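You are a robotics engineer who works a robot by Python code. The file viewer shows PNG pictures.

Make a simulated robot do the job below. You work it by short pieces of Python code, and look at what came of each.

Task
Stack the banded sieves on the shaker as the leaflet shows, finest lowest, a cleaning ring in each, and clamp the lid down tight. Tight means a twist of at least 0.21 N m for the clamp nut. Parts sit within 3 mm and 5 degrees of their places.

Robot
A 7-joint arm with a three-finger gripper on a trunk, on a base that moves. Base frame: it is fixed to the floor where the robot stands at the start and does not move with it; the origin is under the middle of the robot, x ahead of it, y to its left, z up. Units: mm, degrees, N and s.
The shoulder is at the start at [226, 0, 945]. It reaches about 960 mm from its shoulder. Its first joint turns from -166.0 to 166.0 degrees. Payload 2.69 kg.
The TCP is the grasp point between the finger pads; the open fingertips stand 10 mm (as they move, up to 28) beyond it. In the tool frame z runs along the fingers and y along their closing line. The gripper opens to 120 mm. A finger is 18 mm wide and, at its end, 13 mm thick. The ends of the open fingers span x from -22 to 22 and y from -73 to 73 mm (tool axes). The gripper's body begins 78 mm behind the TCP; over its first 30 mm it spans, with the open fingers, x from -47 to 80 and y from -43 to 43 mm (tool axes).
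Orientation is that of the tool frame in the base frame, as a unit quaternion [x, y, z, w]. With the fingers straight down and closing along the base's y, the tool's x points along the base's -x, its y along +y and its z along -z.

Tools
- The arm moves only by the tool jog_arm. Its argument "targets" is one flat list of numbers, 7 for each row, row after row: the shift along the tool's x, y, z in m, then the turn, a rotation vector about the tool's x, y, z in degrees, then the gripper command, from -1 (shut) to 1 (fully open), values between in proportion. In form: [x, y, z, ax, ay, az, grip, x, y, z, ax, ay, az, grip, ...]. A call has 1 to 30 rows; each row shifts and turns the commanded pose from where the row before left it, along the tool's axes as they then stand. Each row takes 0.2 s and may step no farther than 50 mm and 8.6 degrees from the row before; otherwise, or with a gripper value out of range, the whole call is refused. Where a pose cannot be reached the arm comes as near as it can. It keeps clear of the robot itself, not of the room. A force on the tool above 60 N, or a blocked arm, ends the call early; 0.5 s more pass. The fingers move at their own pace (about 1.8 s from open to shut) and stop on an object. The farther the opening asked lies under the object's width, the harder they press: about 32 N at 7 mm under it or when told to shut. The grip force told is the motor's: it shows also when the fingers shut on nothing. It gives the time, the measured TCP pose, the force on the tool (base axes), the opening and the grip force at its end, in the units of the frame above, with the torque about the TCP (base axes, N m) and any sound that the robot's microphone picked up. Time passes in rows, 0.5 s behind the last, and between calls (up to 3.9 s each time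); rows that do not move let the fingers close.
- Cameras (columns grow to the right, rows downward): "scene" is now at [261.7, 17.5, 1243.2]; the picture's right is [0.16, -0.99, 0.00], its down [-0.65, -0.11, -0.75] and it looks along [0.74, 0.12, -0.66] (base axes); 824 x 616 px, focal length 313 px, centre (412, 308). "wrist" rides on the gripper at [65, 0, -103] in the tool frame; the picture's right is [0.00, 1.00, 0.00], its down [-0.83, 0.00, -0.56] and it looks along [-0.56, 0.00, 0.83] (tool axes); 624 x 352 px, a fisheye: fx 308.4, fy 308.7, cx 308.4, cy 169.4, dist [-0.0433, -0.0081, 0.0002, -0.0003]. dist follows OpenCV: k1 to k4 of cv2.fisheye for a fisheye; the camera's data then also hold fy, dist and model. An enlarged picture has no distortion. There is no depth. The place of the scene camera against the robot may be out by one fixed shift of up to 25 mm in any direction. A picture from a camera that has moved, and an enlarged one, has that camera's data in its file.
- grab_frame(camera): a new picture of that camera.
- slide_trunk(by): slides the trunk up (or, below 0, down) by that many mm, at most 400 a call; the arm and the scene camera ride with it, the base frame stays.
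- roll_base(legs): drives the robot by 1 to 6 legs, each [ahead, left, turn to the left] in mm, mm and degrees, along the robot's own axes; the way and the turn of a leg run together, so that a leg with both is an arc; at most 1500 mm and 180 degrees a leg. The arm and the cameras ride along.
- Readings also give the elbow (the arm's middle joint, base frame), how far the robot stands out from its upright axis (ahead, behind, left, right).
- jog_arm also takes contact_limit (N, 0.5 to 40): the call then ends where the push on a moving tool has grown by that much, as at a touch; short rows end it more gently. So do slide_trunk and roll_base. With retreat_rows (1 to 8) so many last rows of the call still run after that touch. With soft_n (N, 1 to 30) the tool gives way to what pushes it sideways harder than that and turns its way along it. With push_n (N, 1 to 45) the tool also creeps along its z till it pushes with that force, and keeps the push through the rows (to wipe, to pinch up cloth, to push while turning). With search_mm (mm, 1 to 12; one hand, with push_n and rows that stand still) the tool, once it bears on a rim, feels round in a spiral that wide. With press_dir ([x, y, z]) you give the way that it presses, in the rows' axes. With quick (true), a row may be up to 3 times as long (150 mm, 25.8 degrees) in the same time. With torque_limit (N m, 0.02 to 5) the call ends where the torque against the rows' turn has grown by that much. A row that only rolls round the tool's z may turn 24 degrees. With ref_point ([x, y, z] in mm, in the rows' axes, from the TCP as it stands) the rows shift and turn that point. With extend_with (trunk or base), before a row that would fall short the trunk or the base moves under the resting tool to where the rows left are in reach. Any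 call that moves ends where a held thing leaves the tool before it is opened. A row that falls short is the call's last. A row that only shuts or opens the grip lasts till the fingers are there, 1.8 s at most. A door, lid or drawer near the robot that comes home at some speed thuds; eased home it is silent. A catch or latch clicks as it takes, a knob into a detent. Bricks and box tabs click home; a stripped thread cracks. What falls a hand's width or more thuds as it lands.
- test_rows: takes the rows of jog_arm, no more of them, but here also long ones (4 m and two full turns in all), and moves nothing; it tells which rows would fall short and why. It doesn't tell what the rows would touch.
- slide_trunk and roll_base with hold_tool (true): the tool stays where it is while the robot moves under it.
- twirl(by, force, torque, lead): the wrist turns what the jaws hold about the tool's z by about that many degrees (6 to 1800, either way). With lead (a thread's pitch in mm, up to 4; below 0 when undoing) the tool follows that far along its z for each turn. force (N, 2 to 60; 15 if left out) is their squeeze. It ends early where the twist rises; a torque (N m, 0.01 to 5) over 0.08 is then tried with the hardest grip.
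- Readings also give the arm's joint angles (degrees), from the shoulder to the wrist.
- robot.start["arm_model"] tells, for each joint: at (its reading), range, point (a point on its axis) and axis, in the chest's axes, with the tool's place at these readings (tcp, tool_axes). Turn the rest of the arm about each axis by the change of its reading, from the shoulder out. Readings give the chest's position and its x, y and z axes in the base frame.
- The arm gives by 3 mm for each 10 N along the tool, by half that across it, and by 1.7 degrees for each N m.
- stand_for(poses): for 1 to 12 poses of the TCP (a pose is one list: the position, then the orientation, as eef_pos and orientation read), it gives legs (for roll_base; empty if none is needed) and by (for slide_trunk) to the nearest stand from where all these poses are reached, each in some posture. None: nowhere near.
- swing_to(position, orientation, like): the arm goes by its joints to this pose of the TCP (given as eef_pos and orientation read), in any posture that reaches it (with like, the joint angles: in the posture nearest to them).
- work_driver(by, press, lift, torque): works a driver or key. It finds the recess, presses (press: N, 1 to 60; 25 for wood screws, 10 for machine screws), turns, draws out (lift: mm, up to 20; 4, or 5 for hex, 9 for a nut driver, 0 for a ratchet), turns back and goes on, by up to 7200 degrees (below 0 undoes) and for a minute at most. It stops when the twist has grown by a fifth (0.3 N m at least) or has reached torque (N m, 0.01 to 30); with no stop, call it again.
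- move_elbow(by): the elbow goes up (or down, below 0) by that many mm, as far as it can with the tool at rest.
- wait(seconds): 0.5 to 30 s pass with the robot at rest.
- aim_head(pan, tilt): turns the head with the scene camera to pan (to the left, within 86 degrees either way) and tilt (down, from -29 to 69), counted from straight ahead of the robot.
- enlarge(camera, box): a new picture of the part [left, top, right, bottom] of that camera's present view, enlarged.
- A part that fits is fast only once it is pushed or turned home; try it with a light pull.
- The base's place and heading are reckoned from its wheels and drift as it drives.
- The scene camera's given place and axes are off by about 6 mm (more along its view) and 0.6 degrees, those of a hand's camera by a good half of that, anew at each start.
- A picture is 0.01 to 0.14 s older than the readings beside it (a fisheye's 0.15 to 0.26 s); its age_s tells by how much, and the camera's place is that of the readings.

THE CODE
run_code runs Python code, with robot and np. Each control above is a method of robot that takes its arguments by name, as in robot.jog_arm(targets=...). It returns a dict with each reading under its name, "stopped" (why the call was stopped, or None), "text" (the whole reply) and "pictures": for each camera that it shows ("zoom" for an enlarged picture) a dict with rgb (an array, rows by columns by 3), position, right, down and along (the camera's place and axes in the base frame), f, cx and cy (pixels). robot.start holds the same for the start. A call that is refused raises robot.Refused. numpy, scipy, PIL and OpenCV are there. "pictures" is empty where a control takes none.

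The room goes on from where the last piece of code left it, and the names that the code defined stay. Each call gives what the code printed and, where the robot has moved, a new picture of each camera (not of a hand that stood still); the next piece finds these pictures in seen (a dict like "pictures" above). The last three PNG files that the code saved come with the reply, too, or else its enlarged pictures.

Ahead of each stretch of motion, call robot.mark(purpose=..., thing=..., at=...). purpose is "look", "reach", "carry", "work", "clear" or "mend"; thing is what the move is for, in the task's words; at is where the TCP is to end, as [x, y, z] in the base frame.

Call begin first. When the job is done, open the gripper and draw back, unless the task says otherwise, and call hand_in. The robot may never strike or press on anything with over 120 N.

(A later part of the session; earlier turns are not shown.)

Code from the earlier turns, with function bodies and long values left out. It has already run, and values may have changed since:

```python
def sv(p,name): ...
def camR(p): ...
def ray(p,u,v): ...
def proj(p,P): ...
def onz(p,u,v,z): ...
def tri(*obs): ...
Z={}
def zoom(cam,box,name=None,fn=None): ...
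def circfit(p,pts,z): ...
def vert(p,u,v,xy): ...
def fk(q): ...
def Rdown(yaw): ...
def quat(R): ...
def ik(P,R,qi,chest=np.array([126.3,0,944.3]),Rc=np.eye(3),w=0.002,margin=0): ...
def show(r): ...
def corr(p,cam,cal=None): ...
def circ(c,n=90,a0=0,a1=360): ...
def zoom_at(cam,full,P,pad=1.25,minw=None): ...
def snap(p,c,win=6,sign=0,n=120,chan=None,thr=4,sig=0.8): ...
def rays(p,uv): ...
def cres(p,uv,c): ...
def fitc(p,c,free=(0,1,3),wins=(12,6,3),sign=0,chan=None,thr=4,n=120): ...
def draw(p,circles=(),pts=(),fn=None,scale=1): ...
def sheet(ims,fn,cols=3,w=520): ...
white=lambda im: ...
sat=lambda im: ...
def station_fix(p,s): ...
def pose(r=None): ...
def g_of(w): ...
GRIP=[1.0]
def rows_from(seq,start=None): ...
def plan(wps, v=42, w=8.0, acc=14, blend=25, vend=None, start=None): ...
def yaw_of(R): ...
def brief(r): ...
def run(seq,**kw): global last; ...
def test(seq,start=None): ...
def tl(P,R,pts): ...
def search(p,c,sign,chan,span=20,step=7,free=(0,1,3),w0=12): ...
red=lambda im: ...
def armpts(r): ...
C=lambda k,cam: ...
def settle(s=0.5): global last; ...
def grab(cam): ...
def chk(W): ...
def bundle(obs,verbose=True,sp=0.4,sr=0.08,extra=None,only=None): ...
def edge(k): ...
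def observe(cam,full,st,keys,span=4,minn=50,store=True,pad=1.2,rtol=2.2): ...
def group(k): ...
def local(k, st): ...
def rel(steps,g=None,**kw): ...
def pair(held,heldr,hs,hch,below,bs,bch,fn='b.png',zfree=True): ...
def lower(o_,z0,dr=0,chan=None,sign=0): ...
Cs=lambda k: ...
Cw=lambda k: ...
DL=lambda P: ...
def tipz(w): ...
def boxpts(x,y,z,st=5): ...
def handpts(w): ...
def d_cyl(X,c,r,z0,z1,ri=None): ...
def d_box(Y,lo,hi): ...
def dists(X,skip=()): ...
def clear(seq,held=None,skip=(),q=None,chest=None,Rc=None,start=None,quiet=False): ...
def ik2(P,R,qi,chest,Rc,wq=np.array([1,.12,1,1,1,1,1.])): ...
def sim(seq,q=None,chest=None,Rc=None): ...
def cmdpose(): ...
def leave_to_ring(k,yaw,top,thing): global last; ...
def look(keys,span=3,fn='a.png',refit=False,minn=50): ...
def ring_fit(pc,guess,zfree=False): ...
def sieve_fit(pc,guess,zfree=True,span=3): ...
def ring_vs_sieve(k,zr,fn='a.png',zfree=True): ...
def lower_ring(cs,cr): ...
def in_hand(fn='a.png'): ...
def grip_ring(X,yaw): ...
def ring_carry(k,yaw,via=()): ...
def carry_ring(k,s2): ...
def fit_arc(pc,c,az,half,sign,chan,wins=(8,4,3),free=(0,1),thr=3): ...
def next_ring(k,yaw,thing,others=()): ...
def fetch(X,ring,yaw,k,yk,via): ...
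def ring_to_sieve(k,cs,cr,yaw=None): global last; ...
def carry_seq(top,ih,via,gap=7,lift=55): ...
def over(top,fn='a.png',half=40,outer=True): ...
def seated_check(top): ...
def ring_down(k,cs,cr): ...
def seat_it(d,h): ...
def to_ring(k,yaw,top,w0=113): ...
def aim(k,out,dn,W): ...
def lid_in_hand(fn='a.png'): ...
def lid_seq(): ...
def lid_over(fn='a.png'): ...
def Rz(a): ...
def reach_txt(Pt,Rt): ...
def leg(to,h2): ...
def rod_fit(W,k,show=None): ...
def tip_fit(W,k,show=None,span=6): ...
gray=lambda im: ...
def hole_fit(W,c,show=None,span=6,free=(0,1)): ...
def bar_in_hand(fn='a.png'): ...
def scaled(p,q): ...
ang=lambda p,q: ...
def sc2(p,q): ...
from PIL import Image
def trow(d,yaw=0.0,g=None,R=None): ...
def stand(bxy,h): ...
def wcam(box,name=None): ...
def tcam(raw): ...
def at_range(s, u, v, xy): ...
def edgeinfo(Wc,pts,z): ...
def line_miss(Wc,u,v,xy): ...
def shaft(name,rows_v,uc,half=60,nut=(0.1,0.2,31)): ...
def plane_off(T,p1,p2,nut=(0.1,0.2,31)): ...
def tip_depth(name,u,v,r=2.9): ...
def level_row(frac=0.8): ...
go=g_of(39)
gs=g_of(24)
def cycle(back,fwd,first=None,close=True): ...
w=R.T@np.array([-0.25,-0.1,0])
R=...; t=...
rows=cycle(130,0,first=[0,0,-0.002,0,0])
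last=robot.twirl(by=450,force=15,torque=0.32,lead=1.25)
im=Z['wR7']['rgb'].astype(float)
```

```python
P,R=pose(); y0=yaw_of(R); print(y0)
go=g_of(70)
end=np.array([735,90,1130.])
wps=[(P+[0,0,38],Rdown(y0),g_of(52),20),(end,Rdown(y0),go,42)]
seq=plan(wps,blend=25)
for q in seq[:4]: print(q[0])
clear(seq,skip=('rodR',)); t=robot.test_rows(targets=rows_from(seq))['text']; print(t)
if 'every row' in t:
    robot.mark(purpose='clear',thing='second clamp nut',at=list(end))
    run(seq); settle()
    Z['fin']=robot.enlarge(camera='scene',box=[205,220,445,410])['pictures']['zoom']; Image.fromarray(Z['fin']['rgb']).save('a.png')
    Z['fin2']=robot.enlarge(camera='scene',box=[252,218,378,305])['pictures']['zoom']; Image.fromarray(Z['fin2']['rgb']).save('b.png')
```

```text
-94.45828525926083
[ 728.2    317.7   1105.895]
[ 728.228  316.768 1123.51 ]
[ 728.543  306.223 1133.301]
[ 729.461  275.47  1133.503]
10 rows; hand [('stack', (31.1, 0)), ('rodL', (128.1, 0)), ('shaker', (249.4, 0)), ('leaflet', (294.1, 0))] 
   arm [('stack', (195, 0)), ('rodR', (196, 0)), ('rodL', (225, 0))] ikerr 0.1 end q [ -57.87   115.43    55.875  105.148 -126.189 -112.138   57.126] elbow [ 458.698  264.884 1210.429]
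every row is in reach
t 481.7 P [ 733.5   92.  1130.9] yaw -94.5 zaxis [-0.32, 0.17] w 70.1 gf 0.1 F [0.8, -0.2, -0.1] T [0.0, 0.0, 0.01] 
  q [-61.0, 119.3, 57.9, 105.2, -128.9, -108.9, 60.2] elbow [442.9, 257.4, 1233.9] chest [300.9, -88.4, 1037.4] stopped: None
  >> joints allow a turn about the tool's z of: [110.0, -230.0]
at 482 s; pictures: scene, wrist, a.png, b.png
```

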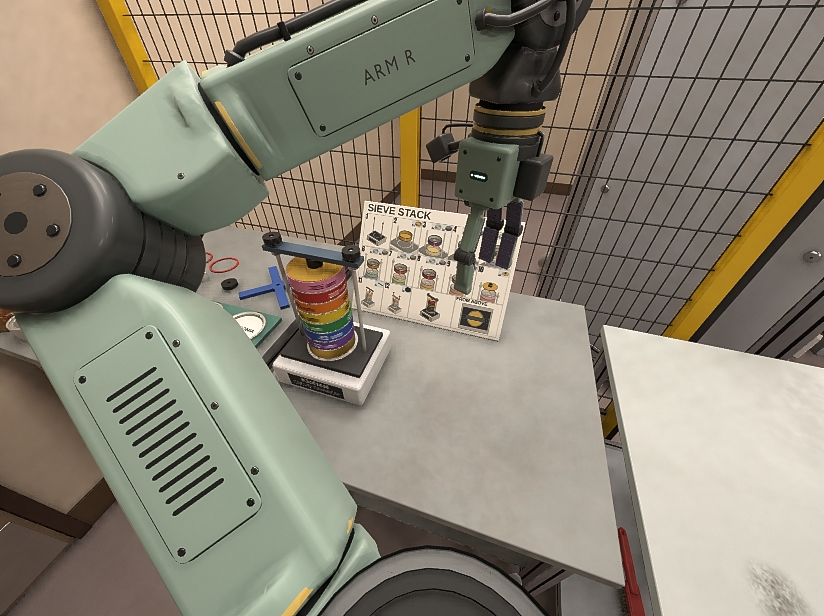

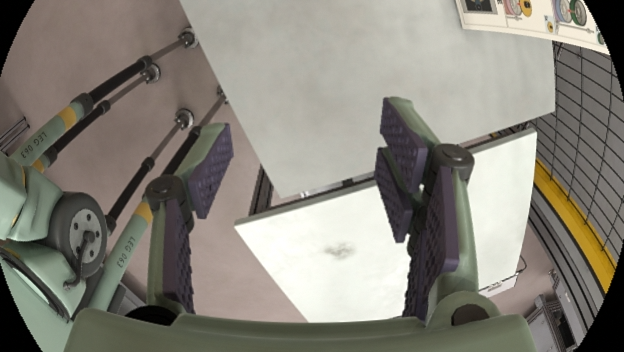

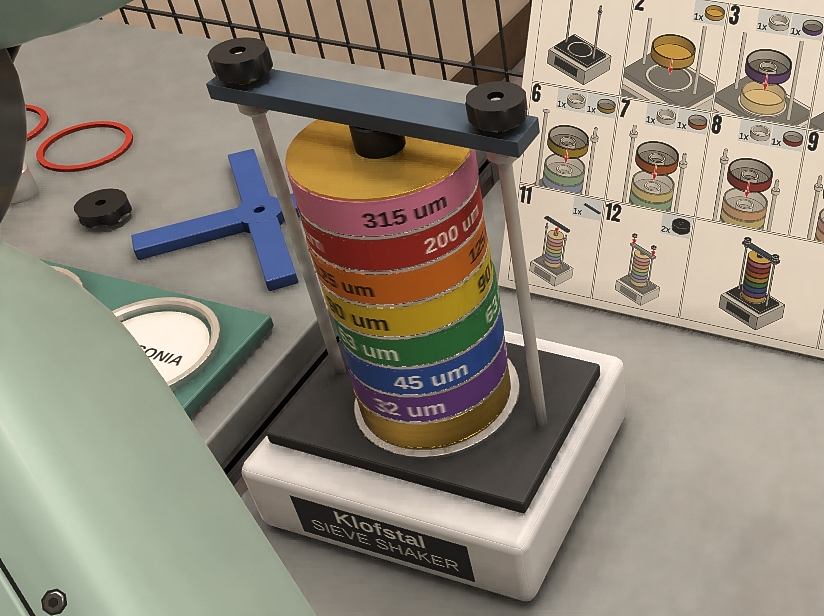

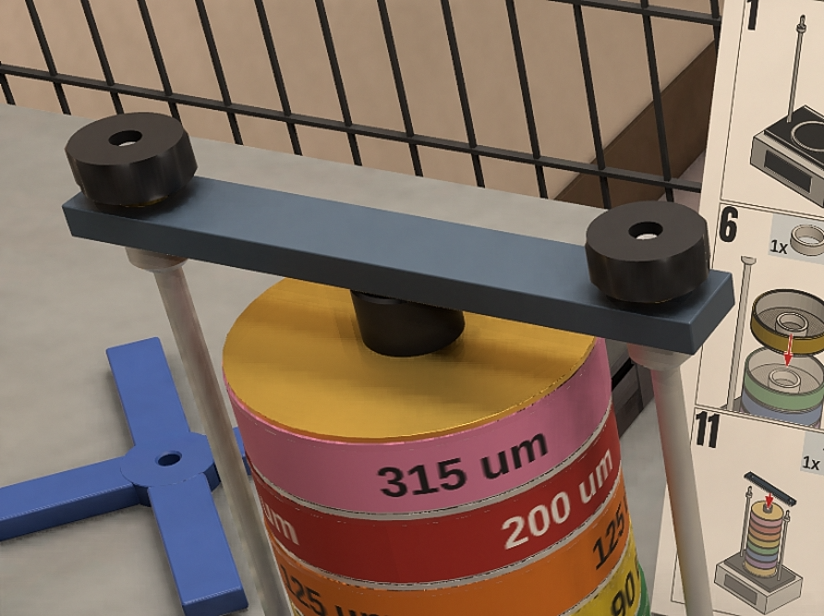

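```python
a=robot.enlarge(camera='scene',box=[243,215,303,260])['pictures']['zoom']; b=robot.enlarge(camera='scene',box=[322,230,382,275])['pictures']['zoom']
S=Image.new('RGB',(1648,1232))
for i,p in enumerate([Z['sL7'],Z['sR7'],a,b]):
    im=p['rgb'].astype(float); S.paste(Image.fromarray(np.clip(255*(im/255)**0.7,0,255).astype('uint8')),((i%2)*824,(i//2)*616))
S.save('a.png')
```

```text
at 482 s; pictures: a.png
```

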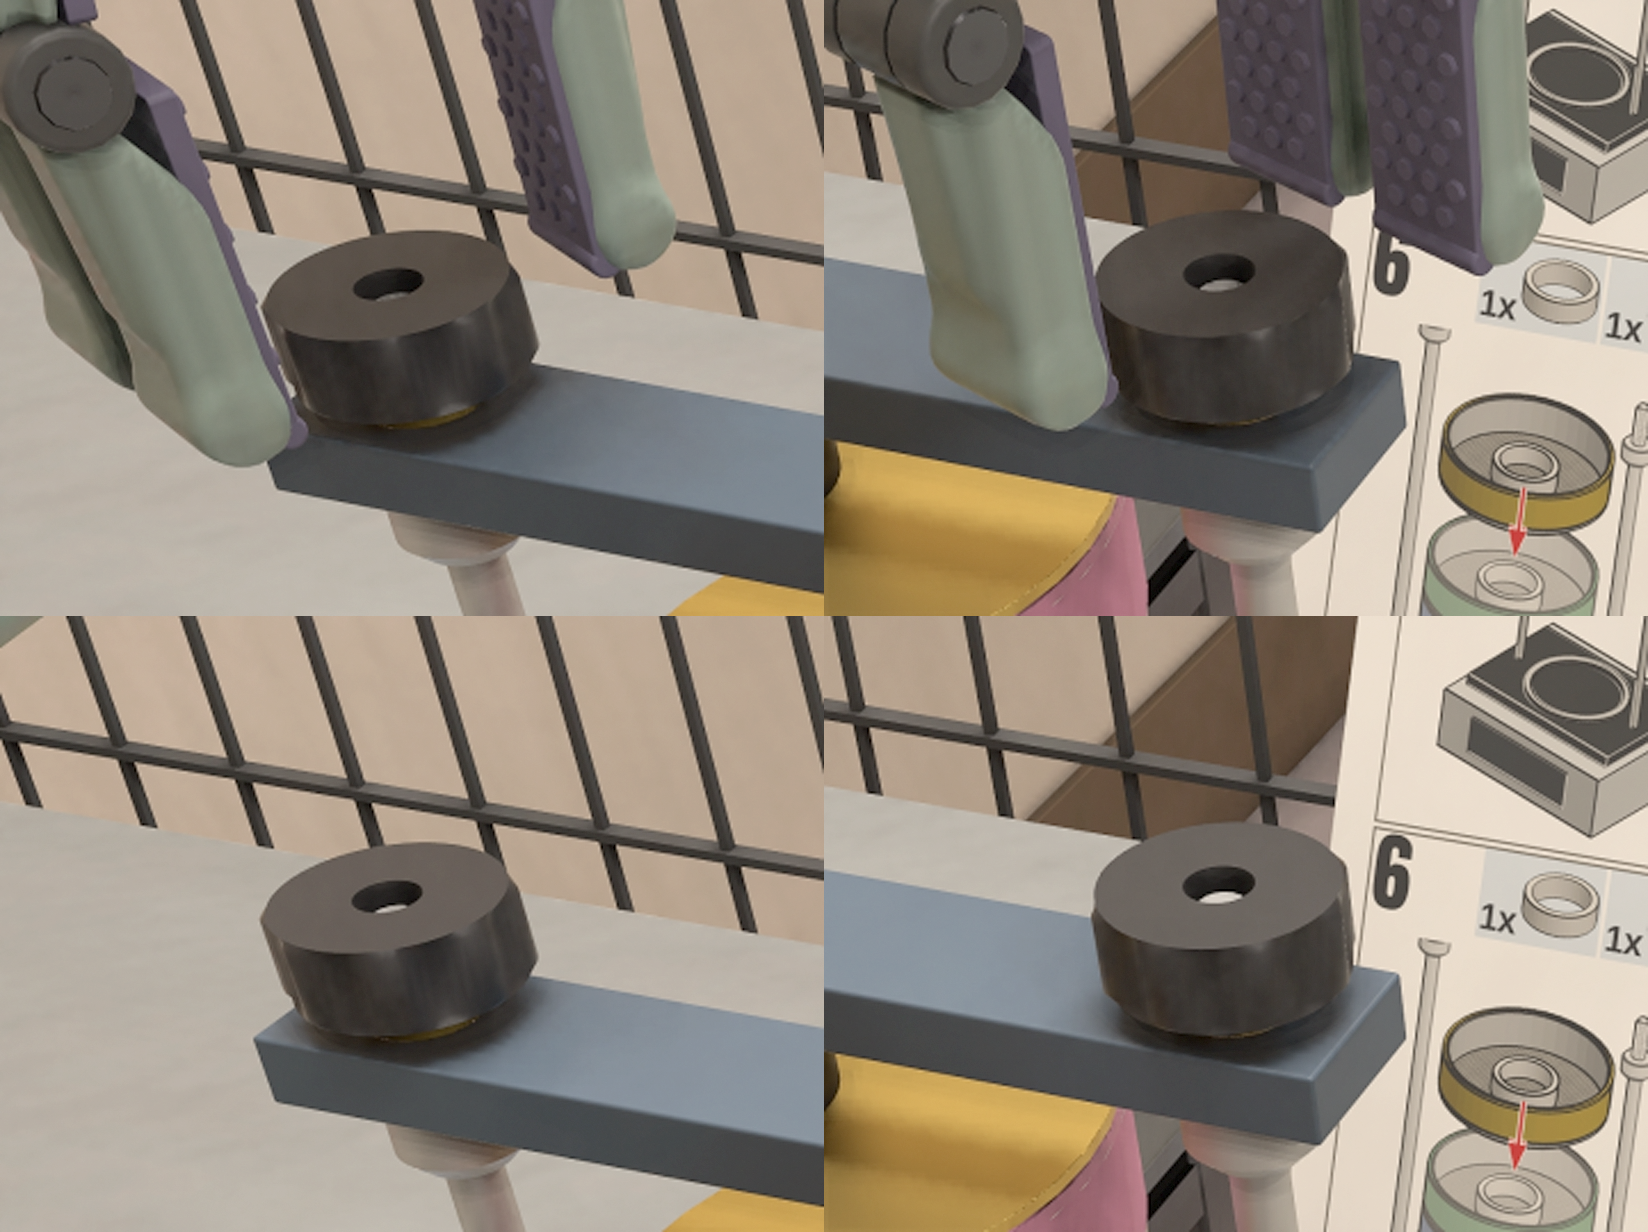

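Request:
hand_in()

```text
Handed in.
```

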